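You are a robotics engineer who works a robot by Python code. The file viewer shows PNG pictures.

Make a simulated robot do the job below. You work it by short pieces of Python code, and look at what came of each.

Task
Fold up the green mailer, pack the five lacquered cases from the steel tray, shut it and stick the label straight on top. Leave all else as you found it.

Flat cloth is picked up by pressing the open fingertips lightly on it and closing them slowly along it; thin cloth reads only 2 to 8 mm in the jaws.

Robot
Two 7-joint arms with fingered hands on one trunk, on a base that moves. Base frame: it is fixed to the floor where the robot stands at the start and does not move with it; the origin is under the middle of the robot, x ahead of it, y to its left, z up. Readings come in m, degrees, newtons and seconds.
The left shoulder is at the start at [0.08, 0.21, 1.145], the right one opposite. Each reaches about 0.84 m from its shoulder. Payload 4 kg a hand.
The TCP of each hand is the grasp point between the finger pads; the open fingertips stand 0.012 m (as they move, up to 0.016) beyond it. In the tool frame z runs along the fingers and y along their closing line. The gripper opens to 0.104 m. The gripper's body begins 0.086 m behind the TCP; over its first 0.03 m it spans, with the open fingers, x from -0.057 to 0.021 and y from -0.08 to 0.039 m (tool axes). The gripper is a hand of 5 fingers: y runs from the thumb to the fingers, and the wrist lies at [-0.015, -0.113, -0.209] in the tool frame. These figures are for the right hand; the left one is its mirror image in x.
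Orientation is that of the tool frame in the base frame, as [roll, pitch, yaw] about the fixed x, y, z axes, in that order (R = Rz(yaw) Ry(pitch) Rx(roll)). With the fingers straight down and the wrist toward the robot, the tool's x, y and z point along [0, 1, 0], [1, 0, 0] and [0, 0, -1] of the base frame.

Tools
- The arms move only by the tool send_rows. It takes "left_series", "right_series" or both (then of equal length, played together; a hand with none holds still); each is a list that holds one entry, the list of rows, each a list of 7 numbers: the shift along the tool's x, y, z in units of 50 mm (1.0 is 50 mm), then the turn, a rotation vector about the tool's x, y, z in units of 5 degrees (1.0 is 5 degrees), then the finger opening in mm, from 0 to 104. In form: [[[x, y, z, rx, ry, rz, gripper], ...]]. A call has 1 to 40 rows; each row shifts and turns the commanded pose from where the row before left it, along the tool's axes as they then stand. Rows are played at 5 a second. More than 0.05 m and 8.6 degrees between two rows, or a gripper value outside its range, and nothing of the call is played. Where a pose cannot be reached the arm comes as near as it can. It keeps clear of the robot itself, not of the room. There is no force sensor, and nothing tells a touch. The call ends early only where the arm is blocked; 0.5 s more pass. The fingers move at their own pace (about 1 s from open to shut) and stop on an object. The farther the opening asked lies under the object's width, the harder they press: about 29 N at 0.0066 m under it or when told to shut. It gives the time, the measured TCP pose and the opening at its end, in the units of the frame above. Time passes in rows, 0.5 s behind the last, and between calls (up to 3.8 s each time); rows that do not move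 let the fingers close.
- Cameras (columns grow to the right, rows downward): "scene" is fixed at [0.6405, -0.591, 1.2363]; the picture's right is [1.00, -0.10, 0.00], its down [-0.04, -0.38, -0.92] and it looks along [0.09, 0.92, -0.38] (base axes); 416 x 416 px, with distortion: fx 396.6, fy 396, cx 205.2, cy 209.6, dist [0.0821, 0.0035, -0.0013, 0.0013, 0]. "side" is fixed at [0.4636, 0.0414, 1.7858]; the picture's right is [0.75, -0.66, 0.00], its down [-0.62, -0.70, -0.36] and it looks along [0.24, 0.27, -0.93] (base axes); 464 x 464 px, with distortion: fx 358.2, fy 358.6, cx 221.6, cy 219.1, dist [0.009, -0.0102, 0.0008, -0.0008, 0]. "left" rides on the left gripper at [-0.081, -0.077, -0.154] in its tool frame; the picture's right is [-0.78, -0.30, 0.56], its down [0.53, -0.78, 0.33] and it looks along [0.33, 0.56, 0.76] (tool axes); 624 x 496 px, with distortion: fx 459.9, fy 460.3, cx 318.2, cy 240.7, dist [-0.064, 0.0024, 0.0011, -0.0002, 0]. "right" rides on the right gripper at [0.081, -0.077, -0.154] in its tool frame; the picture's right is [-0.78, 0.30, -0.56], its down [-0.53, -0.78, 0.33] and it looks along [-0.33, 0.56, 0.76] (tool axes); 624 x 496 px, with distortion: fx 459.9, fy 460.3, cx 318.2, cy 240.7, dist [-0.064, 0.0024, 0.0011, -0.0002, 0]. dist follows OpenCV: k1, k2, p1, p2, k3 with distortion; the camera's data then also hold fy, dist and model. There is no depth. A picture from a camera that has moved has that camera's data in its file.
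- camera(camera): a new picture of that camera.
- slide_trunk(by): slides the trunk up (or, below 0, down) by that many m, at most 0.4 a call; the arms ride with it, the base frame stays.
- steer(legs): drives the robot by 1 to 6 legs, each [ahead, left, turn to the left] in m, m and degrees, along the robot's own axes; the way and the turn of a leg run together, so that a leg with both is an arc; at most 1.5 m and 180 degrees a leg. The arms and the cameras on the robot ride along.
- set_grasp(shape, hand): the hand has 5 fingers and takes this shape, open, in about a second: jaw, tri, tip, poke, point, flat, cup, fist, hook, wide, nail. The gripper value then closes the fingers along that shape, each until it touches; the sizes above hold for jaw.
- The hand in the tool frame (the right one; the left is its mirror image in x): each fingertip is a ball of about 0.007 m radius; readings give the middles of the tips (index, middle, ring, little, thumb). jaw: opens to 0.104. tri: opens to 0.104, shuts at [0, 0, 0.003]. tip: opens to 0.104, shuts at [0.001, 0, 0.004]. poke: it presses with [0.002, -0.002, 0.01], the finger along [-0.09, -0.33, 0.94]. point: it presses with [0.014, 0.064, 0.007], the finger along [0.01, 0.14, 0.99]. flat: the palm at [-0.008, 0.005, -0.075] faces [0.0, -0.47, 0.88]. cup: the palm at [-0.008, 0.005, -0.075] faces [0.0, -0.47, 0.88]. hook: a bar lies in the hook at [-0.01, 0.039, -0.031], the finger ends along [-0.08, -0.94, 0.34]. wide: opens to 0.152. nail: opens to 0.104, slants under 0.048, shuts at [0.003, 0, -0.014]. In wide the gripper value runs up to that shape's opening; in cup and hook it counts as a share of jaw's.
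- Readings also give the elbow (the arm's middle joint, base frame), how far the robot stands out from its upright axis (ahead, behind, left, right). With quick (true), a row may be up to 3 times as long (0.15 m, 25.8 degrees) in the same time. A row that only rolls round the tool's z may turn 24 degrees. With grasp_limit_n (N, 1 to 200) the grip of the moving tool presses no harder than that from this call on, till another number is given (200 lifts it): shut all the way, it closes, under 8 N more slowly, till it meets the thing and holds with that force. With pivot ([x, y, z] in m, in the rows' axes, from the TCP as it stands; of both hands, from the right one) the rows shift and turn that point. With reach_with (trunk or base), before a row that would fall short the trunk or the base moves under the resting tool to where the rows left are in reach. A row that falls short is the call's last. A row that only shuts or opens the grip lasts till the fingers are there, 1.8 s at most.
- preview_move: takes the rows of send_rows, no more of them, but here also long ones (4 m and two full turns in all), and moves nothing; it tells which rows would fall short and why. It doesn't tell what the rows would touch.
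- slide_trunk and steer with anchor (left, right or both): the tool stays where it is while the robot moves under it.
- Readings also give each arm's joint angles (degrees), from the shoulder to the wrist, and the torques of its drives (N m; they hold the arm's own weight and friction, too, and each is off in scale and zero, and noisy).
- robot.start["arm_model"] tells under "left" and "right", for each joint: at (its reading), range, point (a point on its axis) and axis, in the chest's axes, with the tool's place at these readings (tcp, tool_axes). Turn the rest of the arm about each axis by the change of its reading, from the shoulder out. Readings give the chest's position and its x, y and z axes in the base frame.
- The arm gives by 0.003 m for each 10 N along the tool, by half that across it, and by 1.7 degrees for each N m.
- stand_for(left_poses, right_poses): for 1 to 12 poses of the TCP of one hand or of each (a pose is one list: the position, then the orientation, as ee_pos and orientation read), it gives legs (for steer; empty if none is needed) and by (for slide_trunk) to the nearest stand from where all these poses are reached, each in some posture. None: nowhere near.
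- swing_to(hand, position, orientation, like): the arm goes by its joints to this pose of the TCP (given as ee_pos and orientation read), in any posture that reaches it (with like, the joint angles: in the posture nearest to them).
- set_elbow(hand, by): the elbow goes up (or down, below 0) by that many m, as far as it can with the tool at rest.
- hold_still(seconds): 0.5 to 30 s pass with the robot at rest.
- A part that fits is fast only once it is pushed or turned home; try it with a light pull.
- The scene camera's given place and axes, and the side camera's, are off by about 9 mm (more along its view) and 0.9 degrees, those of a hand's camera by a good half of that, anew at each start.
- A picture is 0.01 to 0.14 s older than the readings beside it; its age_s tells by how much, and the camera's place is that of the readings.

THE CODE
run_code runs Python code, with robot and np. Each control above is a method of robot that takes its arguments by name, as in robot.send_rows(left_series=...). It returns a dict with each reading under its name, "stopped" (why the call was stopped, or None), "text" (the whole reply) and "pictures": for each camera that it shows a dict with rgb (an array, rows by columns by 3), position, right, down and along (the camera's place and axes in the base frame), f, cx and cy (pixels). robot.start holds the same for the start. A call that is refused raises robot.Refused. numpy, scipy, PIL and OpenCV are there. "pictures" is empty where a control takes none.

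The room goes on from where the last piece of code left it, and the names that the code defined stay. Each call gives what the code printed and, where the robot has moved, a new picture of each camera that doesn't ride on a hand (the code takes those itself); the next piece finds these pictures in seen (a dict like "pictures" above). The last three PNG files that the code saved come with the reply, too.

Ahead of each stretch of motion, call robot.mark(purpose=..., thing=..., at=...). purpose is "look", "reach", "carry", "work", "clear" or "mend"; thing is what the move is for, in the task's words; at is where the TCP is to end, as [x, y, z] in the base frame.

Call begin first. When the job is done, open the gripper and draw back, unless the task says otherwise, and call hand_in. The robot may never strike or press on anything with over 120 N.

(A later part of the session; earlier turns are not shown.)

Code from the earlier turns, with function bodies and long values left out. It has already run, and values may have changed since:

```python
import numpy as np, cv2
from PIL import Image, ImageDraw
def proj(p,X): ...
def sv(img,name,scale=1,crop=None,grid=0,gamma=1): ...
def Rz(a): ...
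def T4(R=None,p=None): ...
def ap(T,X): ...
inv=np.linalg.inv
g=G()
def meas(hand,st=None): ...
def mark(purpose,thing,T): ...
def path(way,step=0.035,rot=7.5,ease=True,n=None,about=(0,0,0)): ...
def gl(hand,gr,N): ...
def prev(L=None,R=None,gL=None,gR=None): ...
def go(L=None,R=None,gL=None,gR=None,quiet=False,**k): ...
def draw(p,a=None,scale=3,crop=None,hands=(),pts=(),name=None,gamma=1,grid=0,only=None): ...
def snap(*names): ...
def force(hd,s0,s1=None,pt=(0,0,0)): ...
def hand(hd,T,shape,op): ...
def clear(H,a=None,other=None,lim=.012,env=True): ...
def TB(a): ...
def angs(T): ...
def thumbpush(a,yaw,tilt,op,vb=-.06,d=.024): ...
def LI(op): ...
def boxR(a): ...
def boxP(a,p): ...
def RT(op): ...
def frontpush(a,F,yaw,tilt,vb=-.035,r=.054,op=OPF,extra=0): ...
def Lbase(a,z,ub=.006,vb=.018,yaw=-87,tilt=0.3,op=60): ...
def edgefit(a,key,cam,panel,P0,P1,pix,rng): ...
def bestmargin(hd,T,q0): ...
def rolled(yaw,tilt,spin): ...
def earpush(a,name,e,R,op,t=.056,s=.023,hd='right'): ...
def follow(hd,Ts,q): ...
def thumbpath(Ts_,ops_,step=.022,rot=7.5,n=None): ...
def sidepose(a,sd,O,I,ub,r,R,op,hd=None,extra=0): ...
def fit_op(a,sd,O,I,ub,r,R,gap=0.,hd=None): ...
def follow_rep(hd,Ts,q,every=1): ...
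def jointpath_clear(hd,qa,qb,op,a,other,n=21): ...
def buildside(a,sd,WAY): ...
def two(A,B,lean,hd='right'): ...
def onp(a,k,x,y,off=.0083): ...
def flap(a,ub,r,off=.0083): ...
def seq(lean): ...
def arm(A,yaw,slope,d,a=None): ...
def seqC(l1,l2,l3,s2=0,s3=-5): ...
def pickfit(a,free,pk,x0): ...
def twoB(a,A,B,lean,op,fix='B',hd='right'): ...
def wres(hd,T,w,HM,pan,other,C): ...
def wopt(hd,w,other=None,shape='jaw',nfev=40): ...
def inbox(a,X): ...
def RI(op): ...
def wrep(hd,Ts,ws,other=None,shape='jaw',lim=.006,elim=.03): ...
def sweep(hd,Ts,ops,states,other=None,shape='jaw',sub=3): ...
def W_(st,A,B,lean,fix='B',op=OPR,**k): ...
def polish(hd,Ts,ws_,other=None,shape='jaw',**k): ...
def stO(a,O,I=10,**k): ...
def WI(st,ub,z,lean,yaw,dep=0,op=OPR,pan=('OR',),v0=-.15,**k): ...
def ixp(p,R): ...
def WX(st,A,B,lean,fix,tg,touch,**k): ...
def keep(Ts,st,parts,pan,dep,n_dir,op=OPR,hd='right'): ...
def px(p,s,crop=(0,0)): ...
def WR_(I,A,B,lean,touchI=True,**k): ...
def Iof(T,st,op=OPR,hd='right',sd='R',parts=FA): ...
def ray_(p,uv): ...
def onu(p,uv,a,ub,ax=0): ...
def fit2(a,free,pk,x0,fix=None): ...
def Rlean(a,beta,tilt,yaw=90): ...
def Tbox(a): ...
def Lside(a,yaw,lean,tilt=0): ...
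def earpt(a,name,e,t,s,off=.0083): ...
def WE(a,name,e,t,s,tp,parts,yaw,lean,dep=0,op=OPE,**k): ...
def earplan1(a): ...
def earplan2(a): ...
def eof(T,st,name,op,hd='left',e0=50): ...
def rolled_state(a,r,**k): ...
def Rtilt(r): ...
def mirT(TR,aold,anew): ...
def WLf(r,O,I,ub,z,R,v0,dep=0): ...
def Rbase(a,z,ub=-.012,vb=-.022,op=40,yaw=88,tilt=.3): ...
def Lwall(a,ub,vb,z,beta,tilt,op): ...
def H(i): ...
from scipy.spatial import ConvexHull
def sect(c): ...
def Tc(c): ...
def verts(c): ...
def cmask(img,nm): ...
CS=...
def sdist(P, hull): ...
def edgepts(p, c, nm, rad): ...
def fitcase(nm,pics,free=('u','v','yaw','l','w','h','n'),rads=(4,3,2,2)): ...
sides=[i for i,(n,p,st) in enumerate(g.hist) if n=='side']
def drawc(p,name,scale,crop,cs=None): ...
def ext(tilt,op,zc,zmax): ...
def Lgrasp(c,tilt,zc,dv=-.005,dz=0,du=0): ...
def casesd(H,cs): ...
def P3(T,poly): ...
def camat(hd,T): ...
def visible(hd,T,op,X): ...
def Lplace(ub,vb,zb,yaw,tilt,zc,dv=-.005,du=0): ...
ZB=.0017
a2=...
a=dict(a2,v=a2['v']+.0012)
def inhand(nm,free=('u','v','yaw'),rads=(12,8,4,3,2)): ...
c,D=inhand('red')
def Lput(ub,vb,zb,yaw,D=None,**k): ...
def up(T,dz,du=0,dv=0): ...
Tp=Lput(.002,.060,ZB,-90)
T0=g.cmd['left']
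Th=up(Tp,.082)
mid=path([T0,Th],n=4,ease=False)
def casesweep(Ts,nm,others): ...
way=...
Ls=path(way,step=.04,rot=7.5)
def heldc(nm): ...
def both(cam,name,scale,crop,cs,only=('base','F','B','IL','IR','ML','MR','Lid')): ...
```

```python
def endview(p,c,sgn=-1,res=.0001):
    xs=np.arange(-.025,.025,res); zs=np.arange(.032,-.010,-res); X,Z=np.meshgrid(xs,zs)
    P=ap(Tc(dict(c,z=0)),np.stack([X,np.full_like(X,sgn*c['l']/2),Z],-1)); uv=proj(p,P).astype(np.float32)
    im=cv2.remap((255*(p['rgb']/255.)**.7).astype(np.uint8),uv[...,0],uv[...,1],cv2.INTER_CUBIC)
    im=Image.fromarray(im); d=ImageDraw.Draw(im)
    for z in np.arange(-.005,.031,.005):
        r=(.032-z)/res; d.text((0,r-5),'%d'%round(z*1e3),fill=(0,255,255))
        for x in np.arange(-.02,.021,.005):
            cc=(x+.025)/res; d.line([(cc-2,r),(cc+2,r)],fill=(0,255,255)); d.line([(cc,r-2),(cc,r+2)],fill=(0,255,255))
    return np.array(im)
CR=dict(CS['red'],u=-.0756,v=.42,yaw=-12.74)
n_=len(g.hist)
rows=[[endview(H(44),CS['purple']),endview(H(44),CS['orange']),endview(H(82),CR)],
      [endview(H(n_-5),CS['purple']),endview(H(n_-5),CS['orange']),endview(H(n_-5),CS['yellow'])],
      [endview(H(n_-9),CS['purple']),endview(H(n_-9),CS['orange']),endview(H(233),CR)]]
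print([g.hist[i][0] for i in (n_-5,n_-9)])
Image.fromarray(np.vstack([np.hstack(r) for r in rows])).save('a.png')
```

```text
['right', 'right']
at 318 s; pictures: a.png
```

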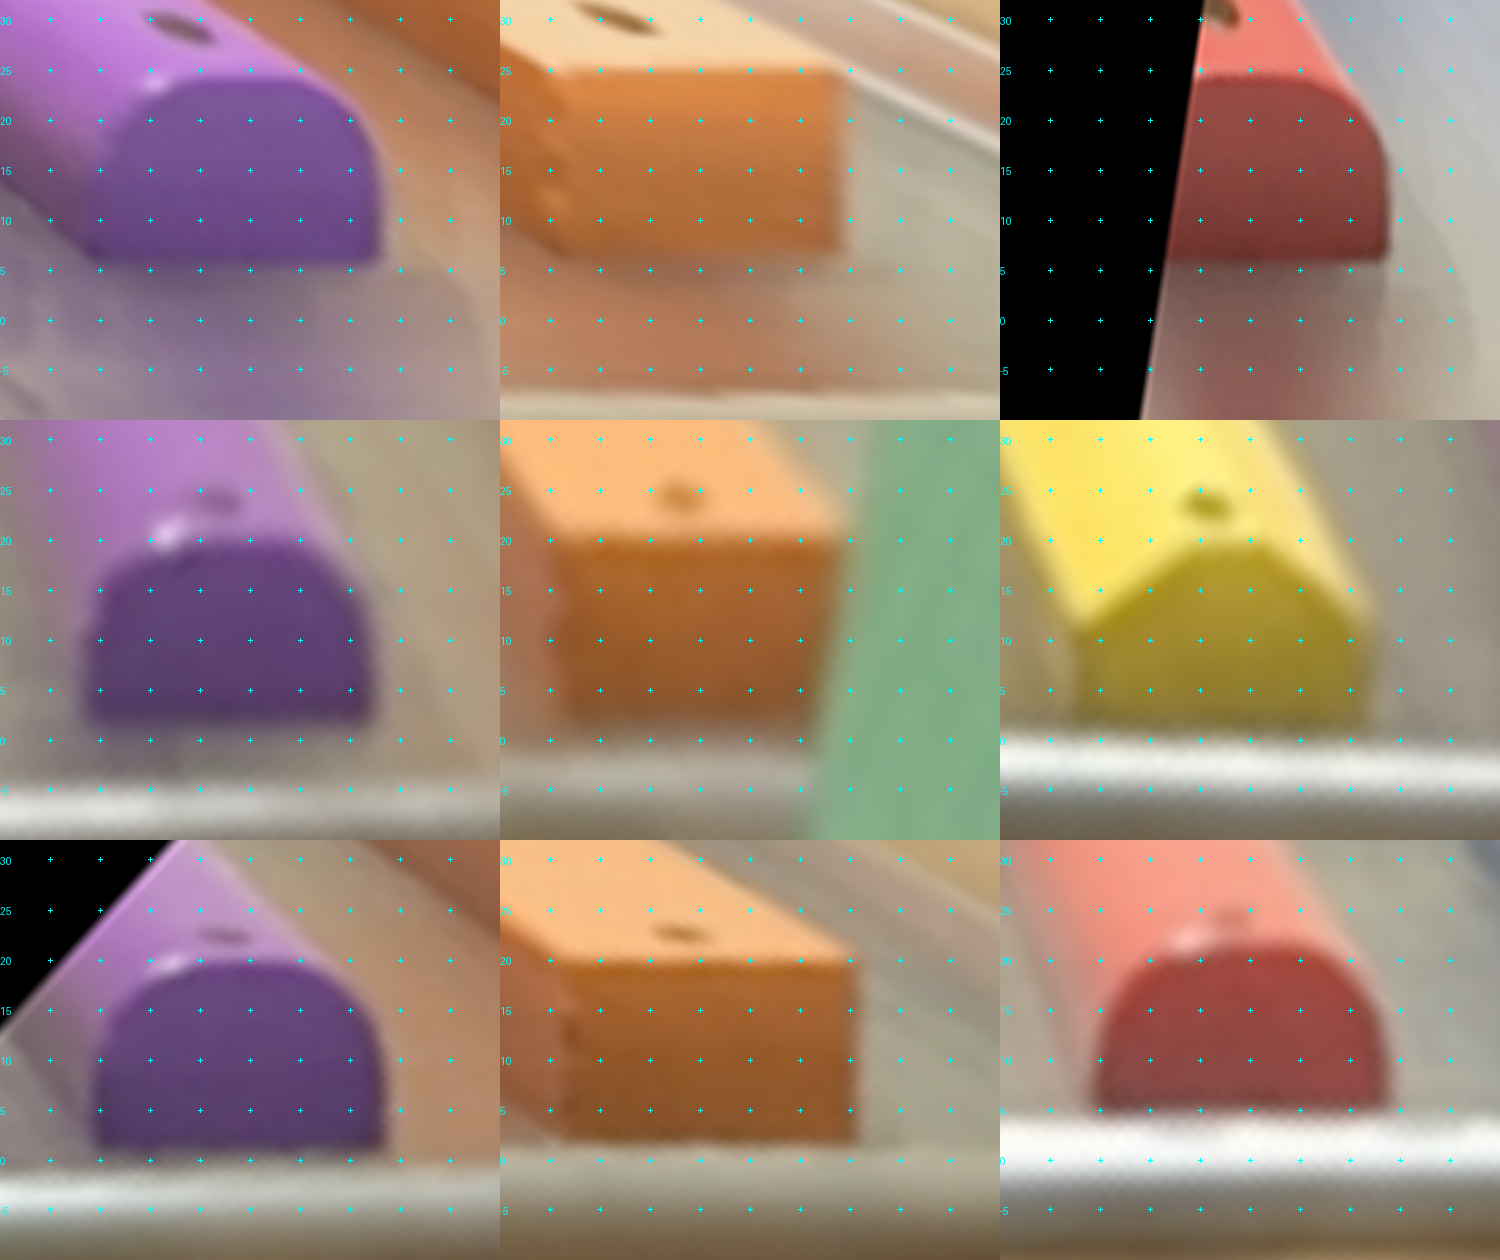

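```python
def sect(c):
    w,h=c['w'],c['h']
    if c['k']=='box': return np.array([[-w/2,0],[-w/2,h],[w/2,h],[w/2,0]])
    if c['k']=='dome':
        r=.0105; t=np.linspace(0,np.pi/2,7); Lq=np.stack([-w/2+r-r*np.cos(t),h-r+r*np.sin(t)],1)
        return np.vstack([[-w/2,0],Lq,(Lq*[-1,1])[::-1],[w/2,0]])
    return np.array([[-w/2,0],[-w/2,.010],[-.003,h],[.003,h],[w/2,.010],[w/2,0]])
CS['red']=dict(CR)
for nm in CS: CS[nm].update(w=.029,h=.0187,z=.0015)
n_=len(g.hist); iL=[i for i in range(n_-14,n_) if g.hist[i][0]=='left']; print(iL)
for nm in CS:
    for lab,ps in (('side',[H(sides[0]),H(sides[1]),H(n_-12)]),('L hover',[H(iL[-3])]),('L grip',[H(iL[-2])]),('L far',[H(2),H(8)]),('R',[H(n_-5),H(n_-9)])):
        try:
            c,info=fitcase(nm,ps,free=('u','v','yaw') if lab!='side' and lab!='L far' else ('u','v','yaw','l'),rads=(8,5,3,2) if lab[0]=='L' else (3,2,2)); print(nm,lab,{k:round(float(c[k]),4) for k in('u','v','yaw','l')},info)
        except Exception as e: print(nm,lab,'-')
```

```text
[311, 314, 318, 322]
red side {'u': -0.075, 'v': 0.4223, 'yaw': -12.7604, 'l': 0.1244} [(49, 0.31), (49, 0.3), (49, 0.31)]
red L hover {'u': -0.074, 'v': 0.4199, 'yaw': -13.038, 'l': 0.1248} [(209, 0.28)]
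red L grip {'u': -0.0848, 'v': 0.4216, 'yaw': -5.696, 'l': 0.1248} [(36, 0.37)]
red L far {'u': -0.0717, 'v': 0.4215, 'yaw': -12.8903, 'l': 0.128} [(88, 0.51), (111, 0.25)]
red R -
blue side {'u': -0.0129, 'v': 0.4127, 'yaw': -9.8389, 'l': 0.1364} [(52, 0.17), (52, 0.21), (47, 0.2)]
blue L hover {'u': -0.0113, 'v': 0.4094, 'yaw': -9.8473, 'l': 0.1384} [(166, 0.29)]
blue L grip {'u': -0.0075, 'v': 0.4105, 'yaw': -9.9851, 'l': 0.1384} [(86, 0.18)]
blue L far {'u': -0.0098, 'v': 0.4117, 'yaw': -9.8131, 'l': 0.1401} [(119, 0.6), (106, 0.39)]
blue R {'u': -0.0143, 'v': 0.4112, 'yaw': -10.054, 'l': 0.1384} [(8, 0.26)]
yellow side {'u': 0.0478, 'v': 0.4032, 'yaw': -6.6673, 'l': 0.1485} [(55, 0.64), (55, 0.64), (55, 0.64)]
yellow L hover {'u': 0.0513, 'v': 0.3971, 'yaw': -6.9564, 'l': 0.147} [(72, 0.21)]
yellow L grip {'u': 0.0534, 'v': 0.3978, 'yaw': -7.0681, 'l': 0.147} [(87, 0.23)]
yellow L far {'u': 0.0612, 'v': 0.4015, 'yaw': -6.7991, 'l': 0.1547} [(69, 0.59), (64, 0.68)]
yellow R {'u': 0.0479, 'v': 0.4007, 'yaw': -7.1438, 'l': 0.147} [(36, 0.35)]
purple side {'u': 0.1065, 'v': 0.3922, 'yaw': -13.1615, 'l': 0.126} [(46, 0.25), (47, 0.24), (46, 0.25)]
purple L hover {'u': 0.1124, 'v': 0.3883, 'yaw': -13.7914, 'l': 0.1277} [(136, 0.74)]
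purple L grip {'u': 0.1141, 'v': 0.3902, 'yaw': -13.1254, 'l': 0.1277} [(111, 0.33)]
purple L far {'u': 0.1108, 'v': 0.3903, 'yaw': -12.6903, 'l': 0.13} [(95, 0.49), (102, 0.29)]
purple R {'u': 0.1038, 'v': 0.3892, 'yaw': -13.3372, 'l': 0.1277} [(27, 0.6), (25, 0.3)]
orange side {'u': 0.172, 'v': 0.3829, 'yaw': -9.4158, 'l': 0.14} [(52, 0.28), (52, 0.29), (52, 0.29)]
orange L hover {'u': 0.1772, 'v': 0.3775, 'yaw': -10.5024, 'l': 0.1411} [(156, 0.47)]
orange L grip {'u': 0.1697, 'v': 0.3782, 'yaw': -12.7556, 'l': 0.1411} [(92, 0.23)]
orange L far {'u': 0.1748, 'v': 0.3789, 'yaw': -10.0405, 'l': 0.1406} [(75, 0.35), (105, 0.54)]
orange R {'u': 0.1681, 'v': 0.3806, 'yaw': -9.5728, 'l': 0.1411} [(55, 0.46), (77, 0.29)]
at 318 s; pictures: none, as the robot has not moved
```

```python
for nm,(u_,v_,y_,l_) in {'red':(-.0748,.421,-12.0,.126),'blue':(-.013,.411,-9.85,.138),'yellow':(.048,.401,-6.9,.148),'purple':(.1055,.390,-13,.1275),'orange':(.1705,.380,-9.7,.140)}.items(): CS[nm].update(u=u_,v=v_,yaw=y_,l=l_)
def Lg(c,dz=0,du=0,tilt=1.5,zc=.007,dv=-.004): return Lgrasp(c,tilt,zc,dv,dz,du)
T0=g.cmd['left']; Th=Lg(CS['red'],.045,-.002); mid=path([T0,Th],n=4,ease=False)
Ls=path([T0,T4(mid[0][:3,:3],[-.056,.125,.105]),T4(mid[1][:3,:3],[-.064,.23,.098]),T4(mid[2][:3,:3],[-.072,.335,.082]),Th],step=.04,rot=8)
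gs=[16,22,28,34,39]
o=sweep('left',Ls,gl('left',gs,len(Ls)),a); print(len(Ls),casesd(hand('left',Lg(CS['red'],0,-.002),'jaw',39),CS))
r=prev(L=Ls,gL=gs)
if 'short' not in r['text']:
    mark('mend','red case',Lg(CS['red']))
    go(L=Ls,gL=gs); snap()
    def Lfit(nm,z=.005,**k):
        c0=CS[nm]; CS[nm]=dict(c0,z=z)
        try: c,info=fitcase(nm,[g.pics['left']],free=('u','v','yaw'),rads=(10,6,3,2))
        finally: CS[nm]=c0
        print(nm,{k:round(float(c[k]),4) for k in('u','v','yaw')},'model',{k:round(float(c0[k]),4) for k in('u','v','yaw')},info); return c
    cs={nm:Lfit(nm) for nm in CS}
    drawc(g.pics['left'],'a.png',2,None,cs)
    c,info=fitcase('red',[g.pics['side']],free=('u','v','yaw'),rads=(3,2,2)); print(c,info)
```

```text
{'tray': ('t3', 20.1, 17)}
18 {'red': ('m3', 3.0), 'blue': ('m2', 2.1)}
preview: every row is in reach
left fingertips at the last pose, as now bent (base frame): [[0.487, 0.731, 0.873], [0.487, 0.748, 0.873], [0.486, 0.765, 0.877], [0.489, 0.78, 0.889], [0.46, 0.737, 0.873]]
t 322.4 stopped None chest [-0.559  0.003  0.393]
left tcp [-0.0773  0.4164  0.0563] err [ 0.4 -1.1 -0.7] [ 0.   0.1 -0.2] gap 0.0383 q [81.6, 40.4, -62.0, 89.3, 53.4, -72.2, -26.1] elbow [-0.47   0.398  0.161]
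   tips [[-0.0532, 0.4053, 0.053], [-0.0489, 0.4211, 0.0534], [-0.0445, 0.4383, 0.0564], [-0.0403, 0.4518, 0.0684], [-0.1037, 0.423, 0.0535]]
   tool tips [[-0.0057, 0.0258, 0.0039], [0.0106, 0.0267, 0.0036], [0.0284, 0.0274, 0.0006], [0.0424, 0.0289, -0.0114], [0.0008, -0.0273, 0.0021]] tau [0.24, 8.45, 3.2, 4.99, 0.29, 0.69, 0.0]
red {'u': -0.0734, 'v': 0.4204, 'yaw': -11.8857} model {'u': -0.0748, 'v': 0.421, 'yaw': -12.0} [(210, 0.24)]
blue {'u': -0.0117, 'v': 0.4106, 'yaw': -10.0919} model {'u': -0.013, 'v': 0.411, 'yaw': -9.85} [(179, 0.47)]
yellow {'u': 0.0471, 'v': 0.3995, 'yaw': -6.7193} model {'u': 0.048, 'v': 0.401, 'yaw': -6.9} [(79, 0.19)]
purple {'u': 0.1067, 'v': 0.3907, 'yaw': -12.9337} model {'u': 0.1055, 'v': 0.39, 'yaw': -13.0} [(164, 0.47)]
orange {'u': 0.17, 'v': 0.3797, 'yaw': -9.6649} model {'u': 0.1705, 'v': 0.38, 'yaw': -9.7} [(200, 0.25)]
{'k': 'dome', 'u': np.float64(-0.07211311757013077), 'v': np.float64(0.4215771650499781), 'yaw': np.float64(-12.297754098257094), 'l': 0.126, 'w': 0.029, 'h': 0.0187, 'n': 2.7, 'z': 0.0015} [(49, 0.28)]
at 322 s; pictures: scene, side, a.png
```

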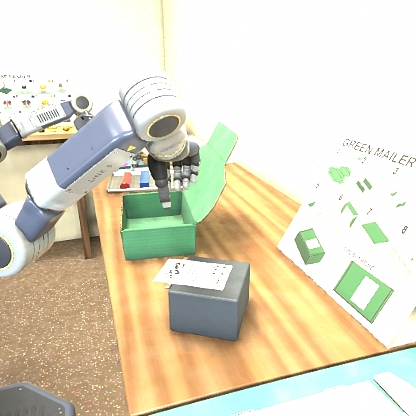

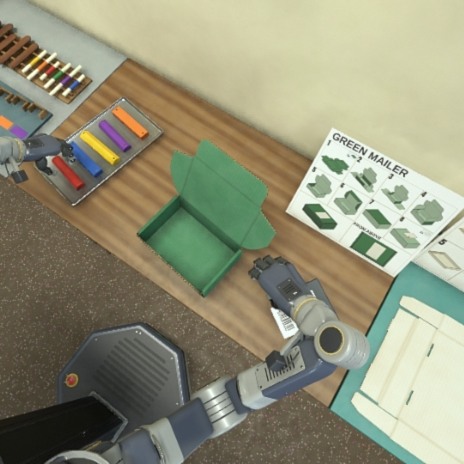

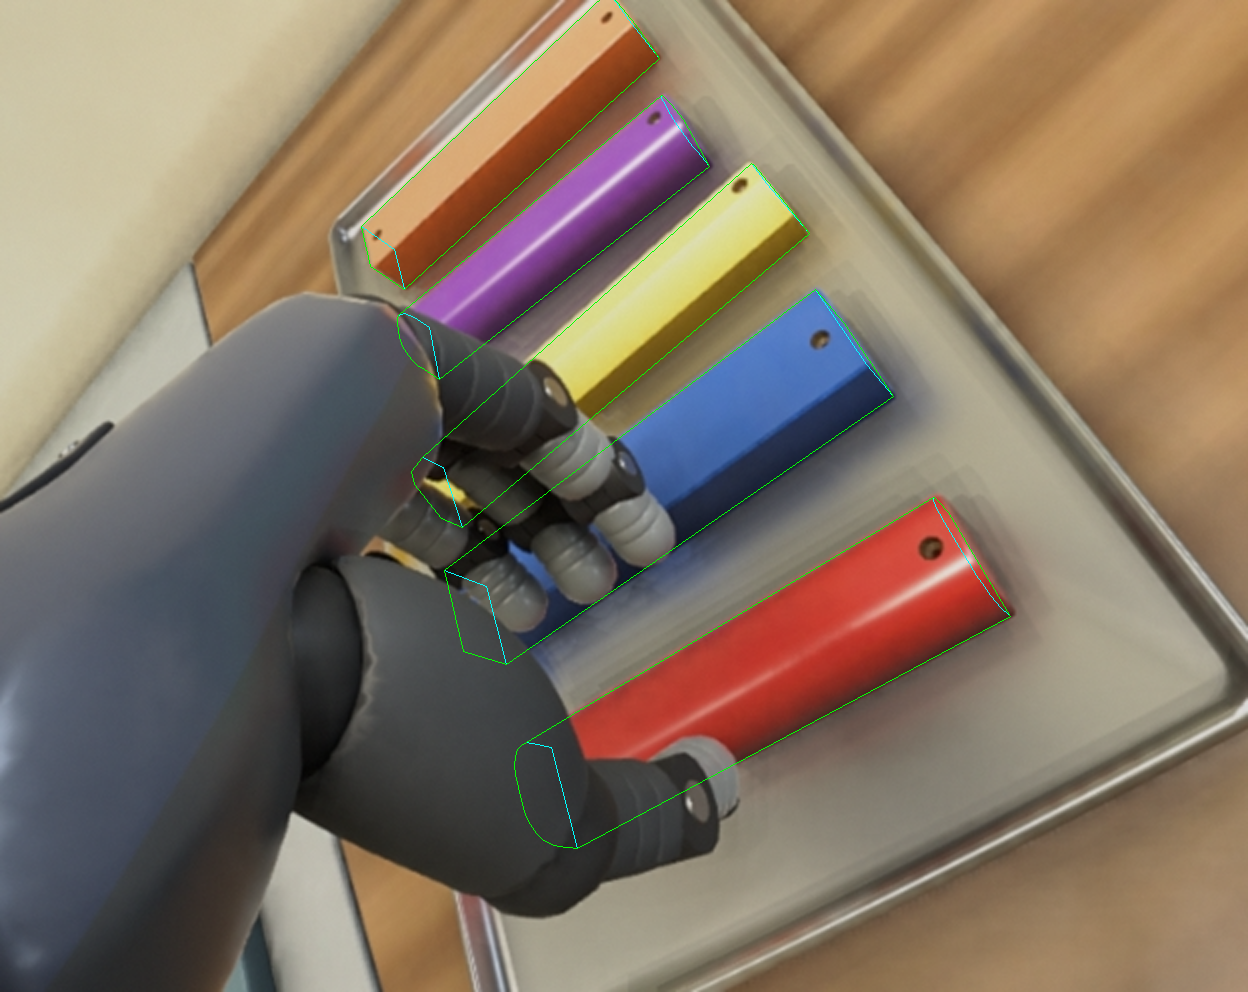

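```python
CS['red'].update(u=-.0730,v=.421,yaw=-12.0); CS['blue'].update(u=-.012)
Tg0=Lg(CS['red'],0,-.001,zc=.0065); Tg=Lg(CS['red'],zc=.0065)
Ls=path([g.cmd['left'],Lg(CS['red'],.015,-.001),Tg0],n=5)+[Tg0,Tg,Tg,Tg,Tg]
gs=[37]*6+[32,26,18,12]
s0=g.st
mark('reach','red case',Tg)
go(L=Ls,gL=gs,grasp_limit_n=16)
print(force('left',s0))
snap('left'); drawc(g.pics['left'],'a.png',3,(200,130,520,450),{'red':dict(CS['red'],z=.004)})
```

```text
t 324.7 stopped None chest [-0.559  0.002  0.394]
left tcp [-0.0728  0.4176  0.0151] err [1.1 0.5 3.6] [ 0.3  0.3 -0.2] gap 0.0274 q [81.6, 37.6, -64.5, 84.2, 52.3, -66.5, -30.0] elbow [-0.474  0.387  0.15 ]
   tips [[-0.0544, 0.409, 0.0119], [-0.051, 0.4241, 0.0112], [-0.0476, 0.4399, 0.0159], [-0.0465, 0.4557, 0.0275], [-0.0914, 0.4219, 0.013]]
   tool tips [[-0.0045, 0.0197, 0.0036], [0.0109, 0.0198, 0.0044], [0.0271, 0.0199, -0.0003], [0.0428, 0.0179, -0.0119], [0.0002, -0.0191, 0.0017]] tau [-0.69, 6.4, 1.04, 2.29, 0.06, 0.2, -0.03]
(array([ 2.3, -1. , -9. ]), array([-0.93, -2.05, -2.16, -2.7 , -0.23, -0.49, -0.03]))
at 325 s; pictures: scene, side, a.png
```

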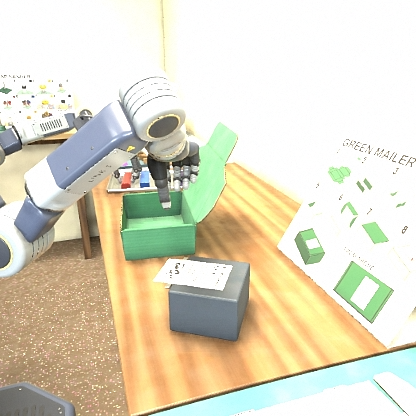

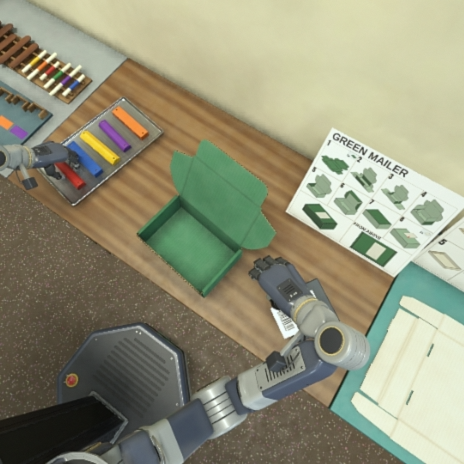

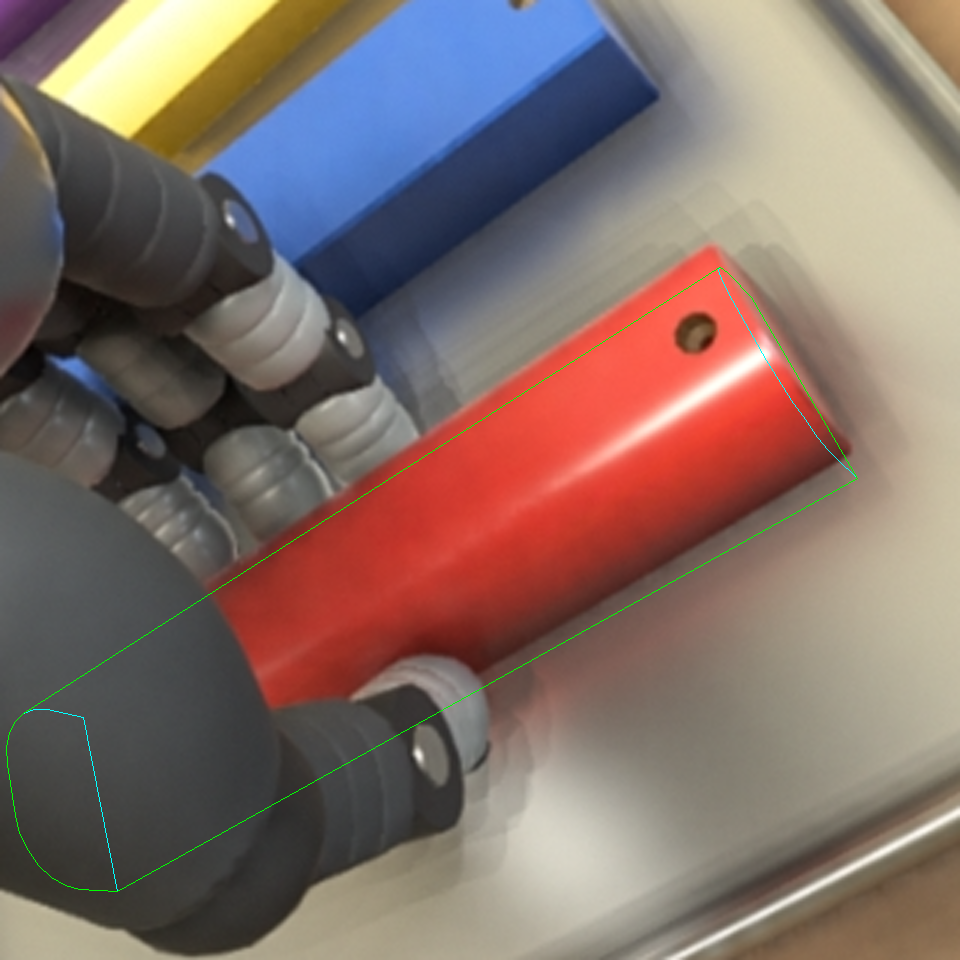

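```python
T0=g.cmd['left']; Ls=[up(T0,z) for z in(.004,.009,.016,.025,.034)]
mark('carry','red case',Tp)
go(L=Ls); print(force('left',s0))
snap('left','side','scene'); drawc(g.pics['left'],'a.png',3,(200,130,520,450),{'red':dict(CS['red'],z=.034)})
```

```text
t 326.1 stopped None chest [-0.558  0.003  0.393]
left tcp [-0.0742  0.417   0.0446] err [-0.2 -0.1 -0.9] [ 0.   0.1 -0.1] gap 0.0273 q [81.1, 39.8, -62.7, 87.7, 53.1, -70.4, -27.0] elbow [-0.468  0.4    0.159]
   tips [[-0.0558, 0.4085, 0.0415], [-0.0524, 0.4235, 0.0407], [-0.0501, 0.4406, 0.0451], [-0.0479, 0.4552, 0.0569], [-0.093, 0.4199, 0.0424]]
   tool tips [[-0.0045, 0.0197, 0.0036], [0.0109, 0.0198, 0.0044], [0.0281, 0.0186, 0.0], [0.0428, 0.0179, -0.0119], [-0.0011, -0.0191, 0.0017]] tau [0.04, 9.35, 3.56, 4.92, 0.32, 0.79, 0.03]
(array([0. , 0.2, 0.9]), array([-0.2 ,  0.9 ,  0.36, -0.07,  0.03,  0.1 ,  0.03]))
at 326 s; pictures: scene, side, a.png
```

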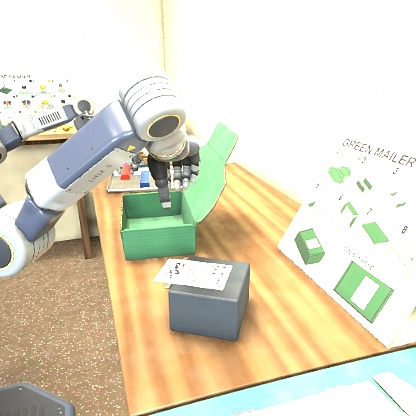

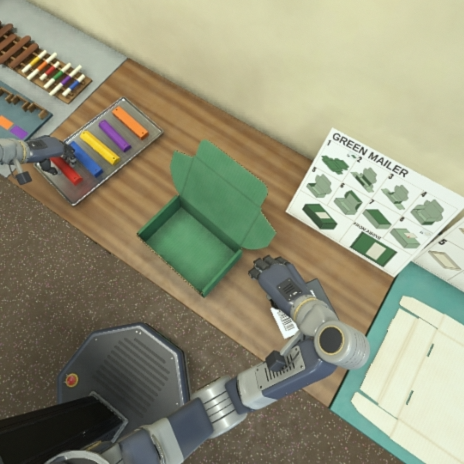

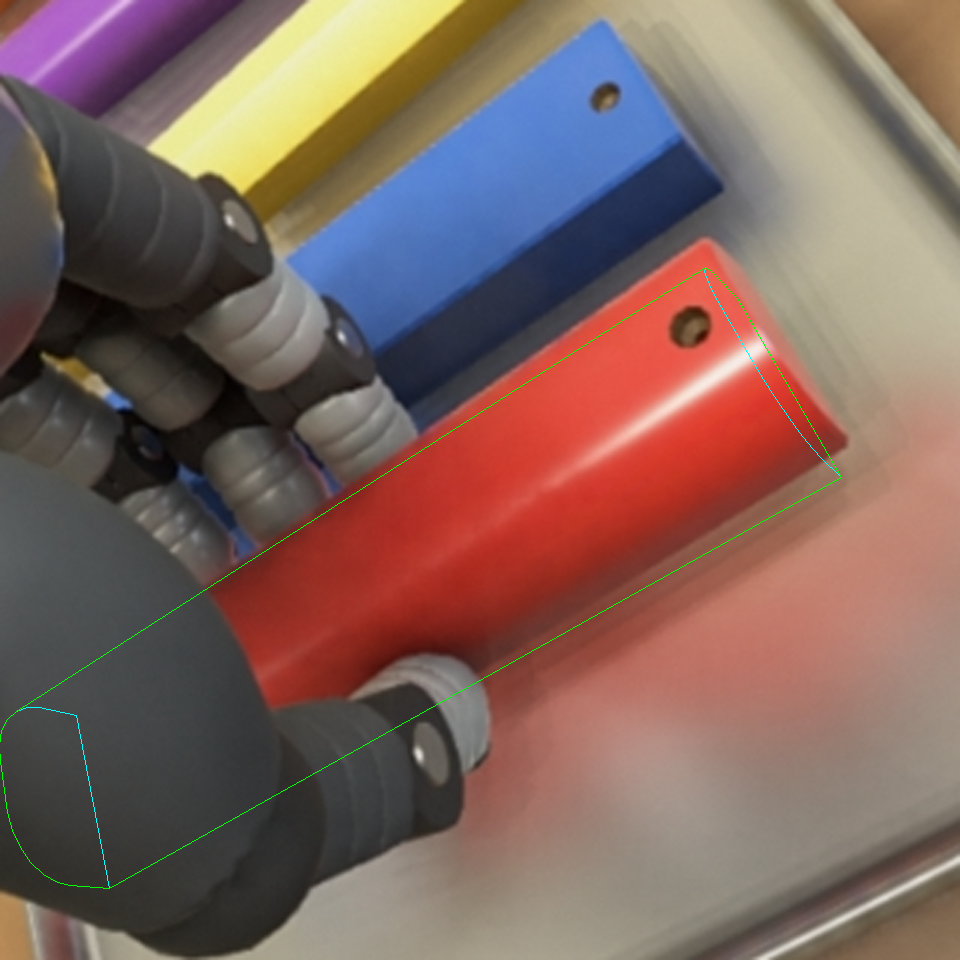

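```python
CS['red'].update(z=.0345); c,D=inhand('red'); CS['red'].update(z=.0015)
def mkD(yaw,x,y,zb,tilt): 
    T=Lgrasp(dict(u=0,v=0,z=0,yaw=0),tilt,0,0); return T4(inv(T)[:3,:3]@Rz(yaw),[x,y,zb])
print(D.round(4))
g.D=mkD(2.5,.0035,.0003,.0118,1.5); print(g.D.round(4))
a=dict(a,u=a['u']-.0005)
Tp=Lput(.002,.0585,ZB,-90); print(angs(Tp),clear(hand('left',Tp,'jaw',26),a,lim=.008,env=False),clear(hand('left',Tp,'jaw',34),a,lim=.008,env=False))
T0=g.cmd['left']; Th=up(Tp,.078); mid=path([T0,Th],n=4,ease=False)
way=[T0,T4(mid[0][:3,:3],[-.072,.335,.078]),T4(mid[1][:3,:3],[-.064,.225,.102]),T4(mid[2][:3,:3],[-.055,.115,.104]),Th]
Ls=path(way,step=.035,rot=7); print(len(Ls))
o=casesweep(Ls,'red',{k:v for k,v in CS.items() if k!='red'}); o2=sweep('left',Ls,26,a,hand('right',meas('right'),'jaw',40))
r=prev(L=Ls+path([Th,Tp]))
if 'short' not in r['text'] and not o:
    mark('carry','red case',Tp); go(L=Ls); snap()
    both('left','a.png',2,None,{'red':heldc('red')}); both('right','b.png',3,(30,0,330,330),{'red':heldc('red')})
```

```text
red in hand {'u': -0.0722, 'v': 0.4197, 'z': 0.0345, 'yaw': -9.046} [(128, 0.41)]
[[ 0.0541  0.9985 -0.      0.0031]
 [ 0.9982 -0.0541  0.0244  0.0011]
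 [ 0.0244 -0.0013 -0.9997  0.0101]
 [ 0.      0.      0.      1.    ]]
[[ 4.360e-02  9.990e-01  0.000e+00  3.500e-03]
 [ 9.987e-01 -4.360e-02  2.620e-02  3.000e-04]
 [ 2.620e-02 -1.100e-03 -9.997e-01  1.180e-02]
 [ 0.000e+00  0.000e+00  0.000e+00  1.000e+00]]
(-100, 2, 0) {'base': ('t3', 1.1), 'ML': ('t0', 4.1), 'IL': ('t0', 4.1)} {'base': ('t3', 1.1), 'ML': ('t0', 2.8), 'IL': ('t0', 2.7)}
21
case {}
{'tray': ('t3', 14.3, 0)}
preview: every row is in reach
left fingertips at the last pose, as now bent (base frame): [[0.585, 0.352, 0.829], [0.601, 0.352, 0.829], [0.618, 0.354, 0.833], [0.632, 0.356, 0.845], [0.587, 0.391, 0.83]]
t 331.4 stopped None chest [-0.558  0.003  0.392]
left tcp [-0.049   0.0352  0.09  ] err [-1.5 -0.7 -1.5] [-0.1  0.2  0.2] gap 0.0268 q [22.7, 60.0, -63.1, 66.8, 86.6, -83.2, -65.5] elbow [-0.25   0.326  0.233]
   tips [[-0.0589, 0.0161, 0.0869], [-0.0417, 0.0137, 0.0861], [-0.0252, 0.0103, 0.0902], [-0.0099, 0.0105, 0.1022], [-0.0455, 0.0547, 0.0869]]
   tool tips [[-0.0064, 0.0204, 0.0037], [0.0109, 0.0198, 0.0044], [0.0278, 0.0204, 0.0003], [0.0428, 0.0179, -0.0119], [0.0001, -0.0199, 0.0025]] tau [0.22, 12.04, 4.15, 3.97, 0.78, 0.34, 0.01]
at 331 s; pictures: scene, side, a.png, b.png
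```

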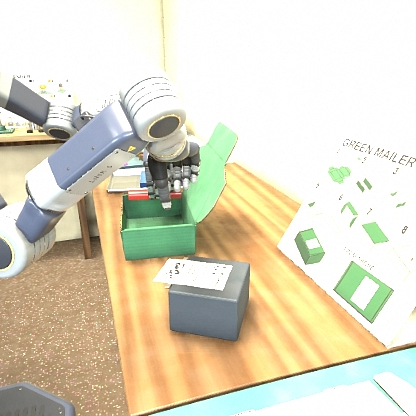

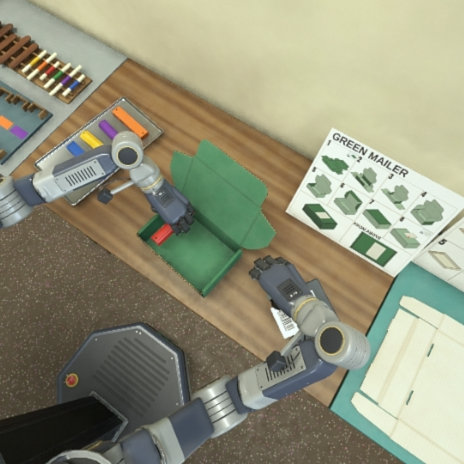

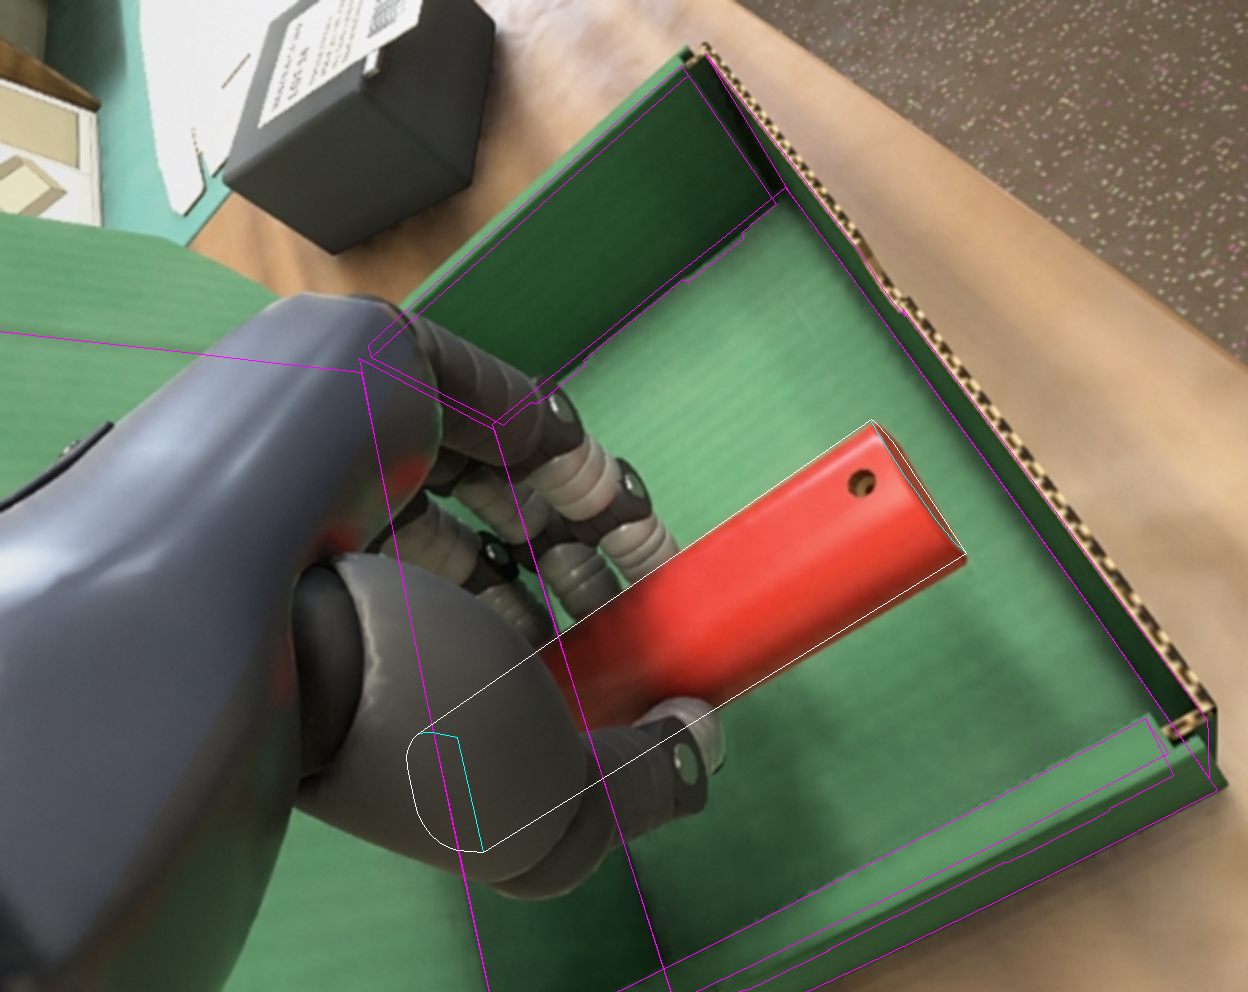

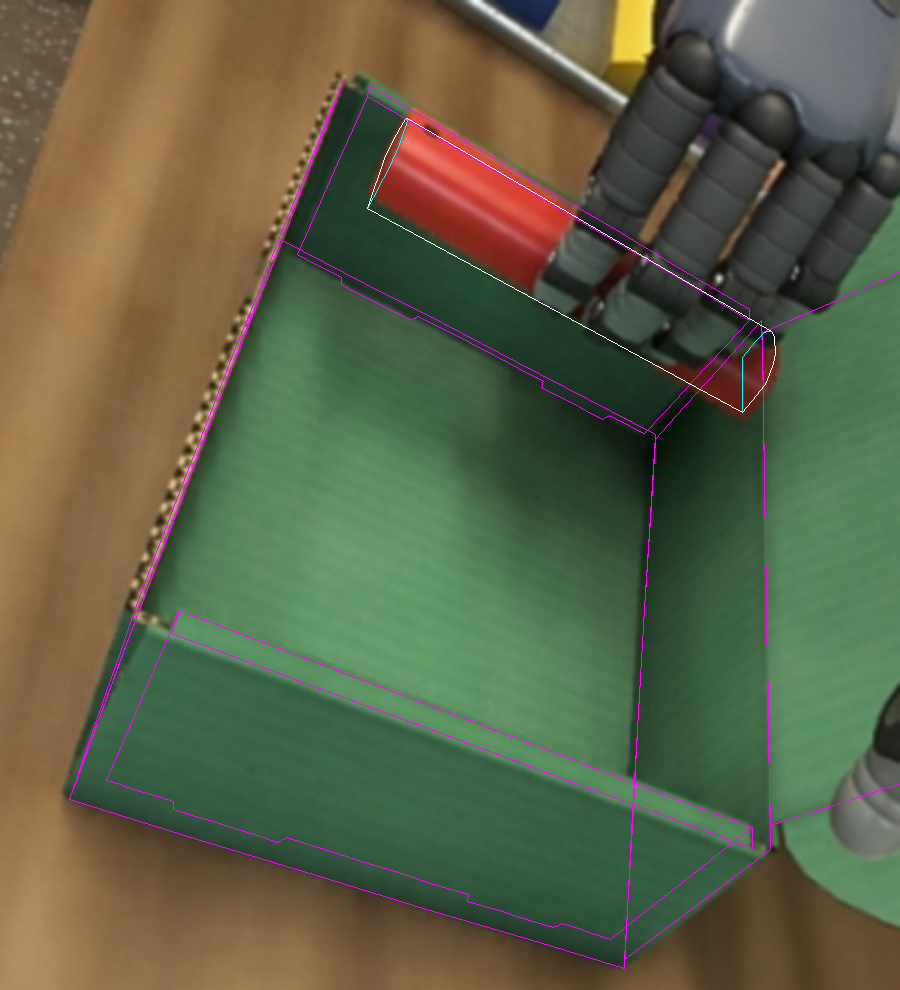

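```python
Tp=Lput(.0025,.060,ZB+.0005,-90)
T0=g.cmd['left']
dn=path([T0,up(Tp,.012),Tp],n=6)
Ho=Lg(CS['orange'],.045,.001,tilt=7,zc=.0138)
U=up(Tp,.075,0,-.004); mid=path([U,Ho],n=4,ease=False)
tr=path([Tp,up(Tp,.04,0,-.002),U,T4(mid[0][:3,:3],[-.045,.13,.108]),T4(mid[1][:3,:3],[-.01,.245,.105]),T4(mid[2][:3,:3],[.085,.345,.088]),Ho],step=.04,rot=8)
Ls=dn+[Tp,Tp,Tp]+tr; gs=[12]*7+[30,34,35,35,35,37,40,42]
print(len(Ls)); o=sweep('left',tr[2:],42,a,hand('right',meas('right'),'jaw',40))
r=prev(L=Ls+path([Ho,Lg(CS['orange'],0,0,tilt=7,zc=.0138)]),gL=gs)
if 'short' not in r['text'] and min([9]+[v[-2] for v in o.values()])>0:
    mark('carry','red case',Tp); go(L=Ls[:9],gL=gs[:9],quiet=False)
    mark('reach','orange case',Ho); go(L=Ls[9:],gL=gs[9:]); snap()
    P_=boxP(a,[.0025,.060,ZB]); IN={'red':dict(CS.pop('red'),u=P_[0],v=P_[1],z=P_[2],yaw=a['yaw']-90)}
    cs={nm:Lfit(nm) for nm in ('orange',)}
    drawc(g.pics['left'],'a.png',2,None,cs); both('right','b.png',3,(30,0,330,330),IN)
```

```text
31
{'tray': ('t3', 24.2, 19)}
preview: left hand would fall short: row 21, 22 (row 21: joint 4 at its end (1 is at the shoulder); short by 0.005 m and 0.0 degrees; another posture of the arm reaches the last pose; with reach_with the robot looks for a place from which the rows are in reach)
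left fingertips at the last pose, as now bent (base frame): [[0.745, 0.748, 0.837], [0.744, 0.764, 0.837], [0.742, 0.781, 0.841], [0.738, 0.795, 0.853], [0.706, 0.751, 0.834]]
at 331 s; pictures: scene, side
```

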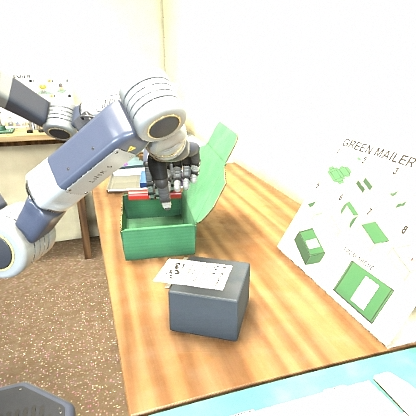

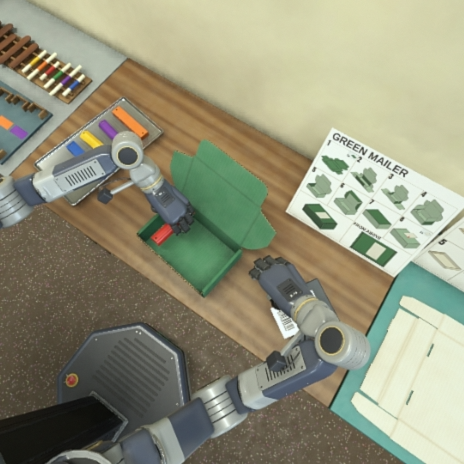

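```python
tr=path([Tp,up(Tp,.04,0,-.002),U,T4(mid[0][:3,:3],[-.055,.11,.108]),T4(mid[1][:3,:3],[-.045,.205,.105]),T4(mid[2][:3,:3],[.04,.315,.09]),Ho],step=.04,rot=8)
Ls=dn+[Tp,Tp,Tp]+tr
print(len(Ls)); o=sweep('left',tr[2:],42,a,hand('right',meas('right'),'jaw',40))
r=prev(L=Ls+path([Ho,Lg(CS['orange'],0,0,tilt=7,zc=.0138)]),gL=gs)
if 'short' not in r['text'] and min([9]+[v[-2] for v in o.values()])>0:
    mark('carry','red case',Tp); go(L=Ls[:9],gL=gs[:9],quiet=False)
    mark('reach','orange case',Ho); go(L=Ls[9:],gL=gs[9:]); snap()
    P_=boxP(a,[.0025,.060,ZB]); IN={'red':dict(CS.pop('red'),u=P_[0],v=P_[1],z=P_[2],yaw=a['yaw']-90)}
    cs={nm:Lfit(nm) for nm in ('orange',)}
    drawc(g.pics['left'],'a.png',2,None,cs); both('right','b.png',3,(30,0,330,330),IN)
```

```text
29
{'tray': ('t3', 24.2, 17)}
preview: every row is in reach
left fingertips at the last pose, as now bent (base frame): [[0.745, 0.748, 0.837], [0.744, 0.765, 0.837], [0.742, 0.781, 0.841], [0.738, 0.795, 0.853], [0.705, 0.751, 0.835]]
t 333.9 stopped None chest [-0.557  0.001  0.394]
left tcp [-0.0469  0.0362  0.0139] err [-0.1 -1.  -0.1] [-0.1  0.2  0.1] gap 0.0337 q [21.4, 54.0, -65.5, 59.4, 84.2, -77.0, -74.3] elbow [-0.265  0.315  0.211]
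   tips [[-0.0564, 0.0142, 0.0107], [-0.0406, 0.0103, 0.0108], [-0.0234, 0.0085, 0.0131], [-0.0092, 0.0076, 0.0268], [-0.0449, 0.0566, 0.0113]]
   tool tips [[-0.0055, 0.0233, 0.0039], [0.0108, 0.0243, 0.0037], [0.028, 0.0232, 0.0014], [0.0421, 0.022, -0.0124], [-0.0016, -0.0205, 0.002]] tau [0.28, 11.51, 2.83, 3.13, 0.2, 0.06, -0.03]
t 338.9 stopped None chest [-0.557  0.003  0.393]
left tcp [0.1691 0.3755 0.0628] err [-1.3 -0.4 -1. ] [-0.  -0.  -0.1] gap 0.0427 q [35.2, 67.7, -58.8, 31.1, 70.8, -44.4, -26.8] elbow [-0.266  0.385  0.271]
   tips [[0.1959, 0.3646, 0.0621], [0.1989, 0.3813, 0.0626], [0.2013, 0.3979, 0.0657], [0.2041, 0.4127, 0.0782], [0.1404, 0.3802, 0.0568]]
   tool tips [[-0.0062, 0.028, 0.0041], [0.0108, 0.0282, 0.0037], [0.0276, 0.0281, 0.0005], [0.0426, 0.0298, -0.0119], [-0.0003, -0.0295, 0.0024]] tau [0.13, 16.19, 2.64, 4.46, 0.24, 0.84, 0.07]
orange {'u': 0.1703, 'v': 0.3811, 'yaw': -10.3678} model {'u': 0.1705, 'v': 0.38, 'yaw': -9.7} [(183, 0.45)]
at 339 s; pictures: scene, side, a.png, b.png
```

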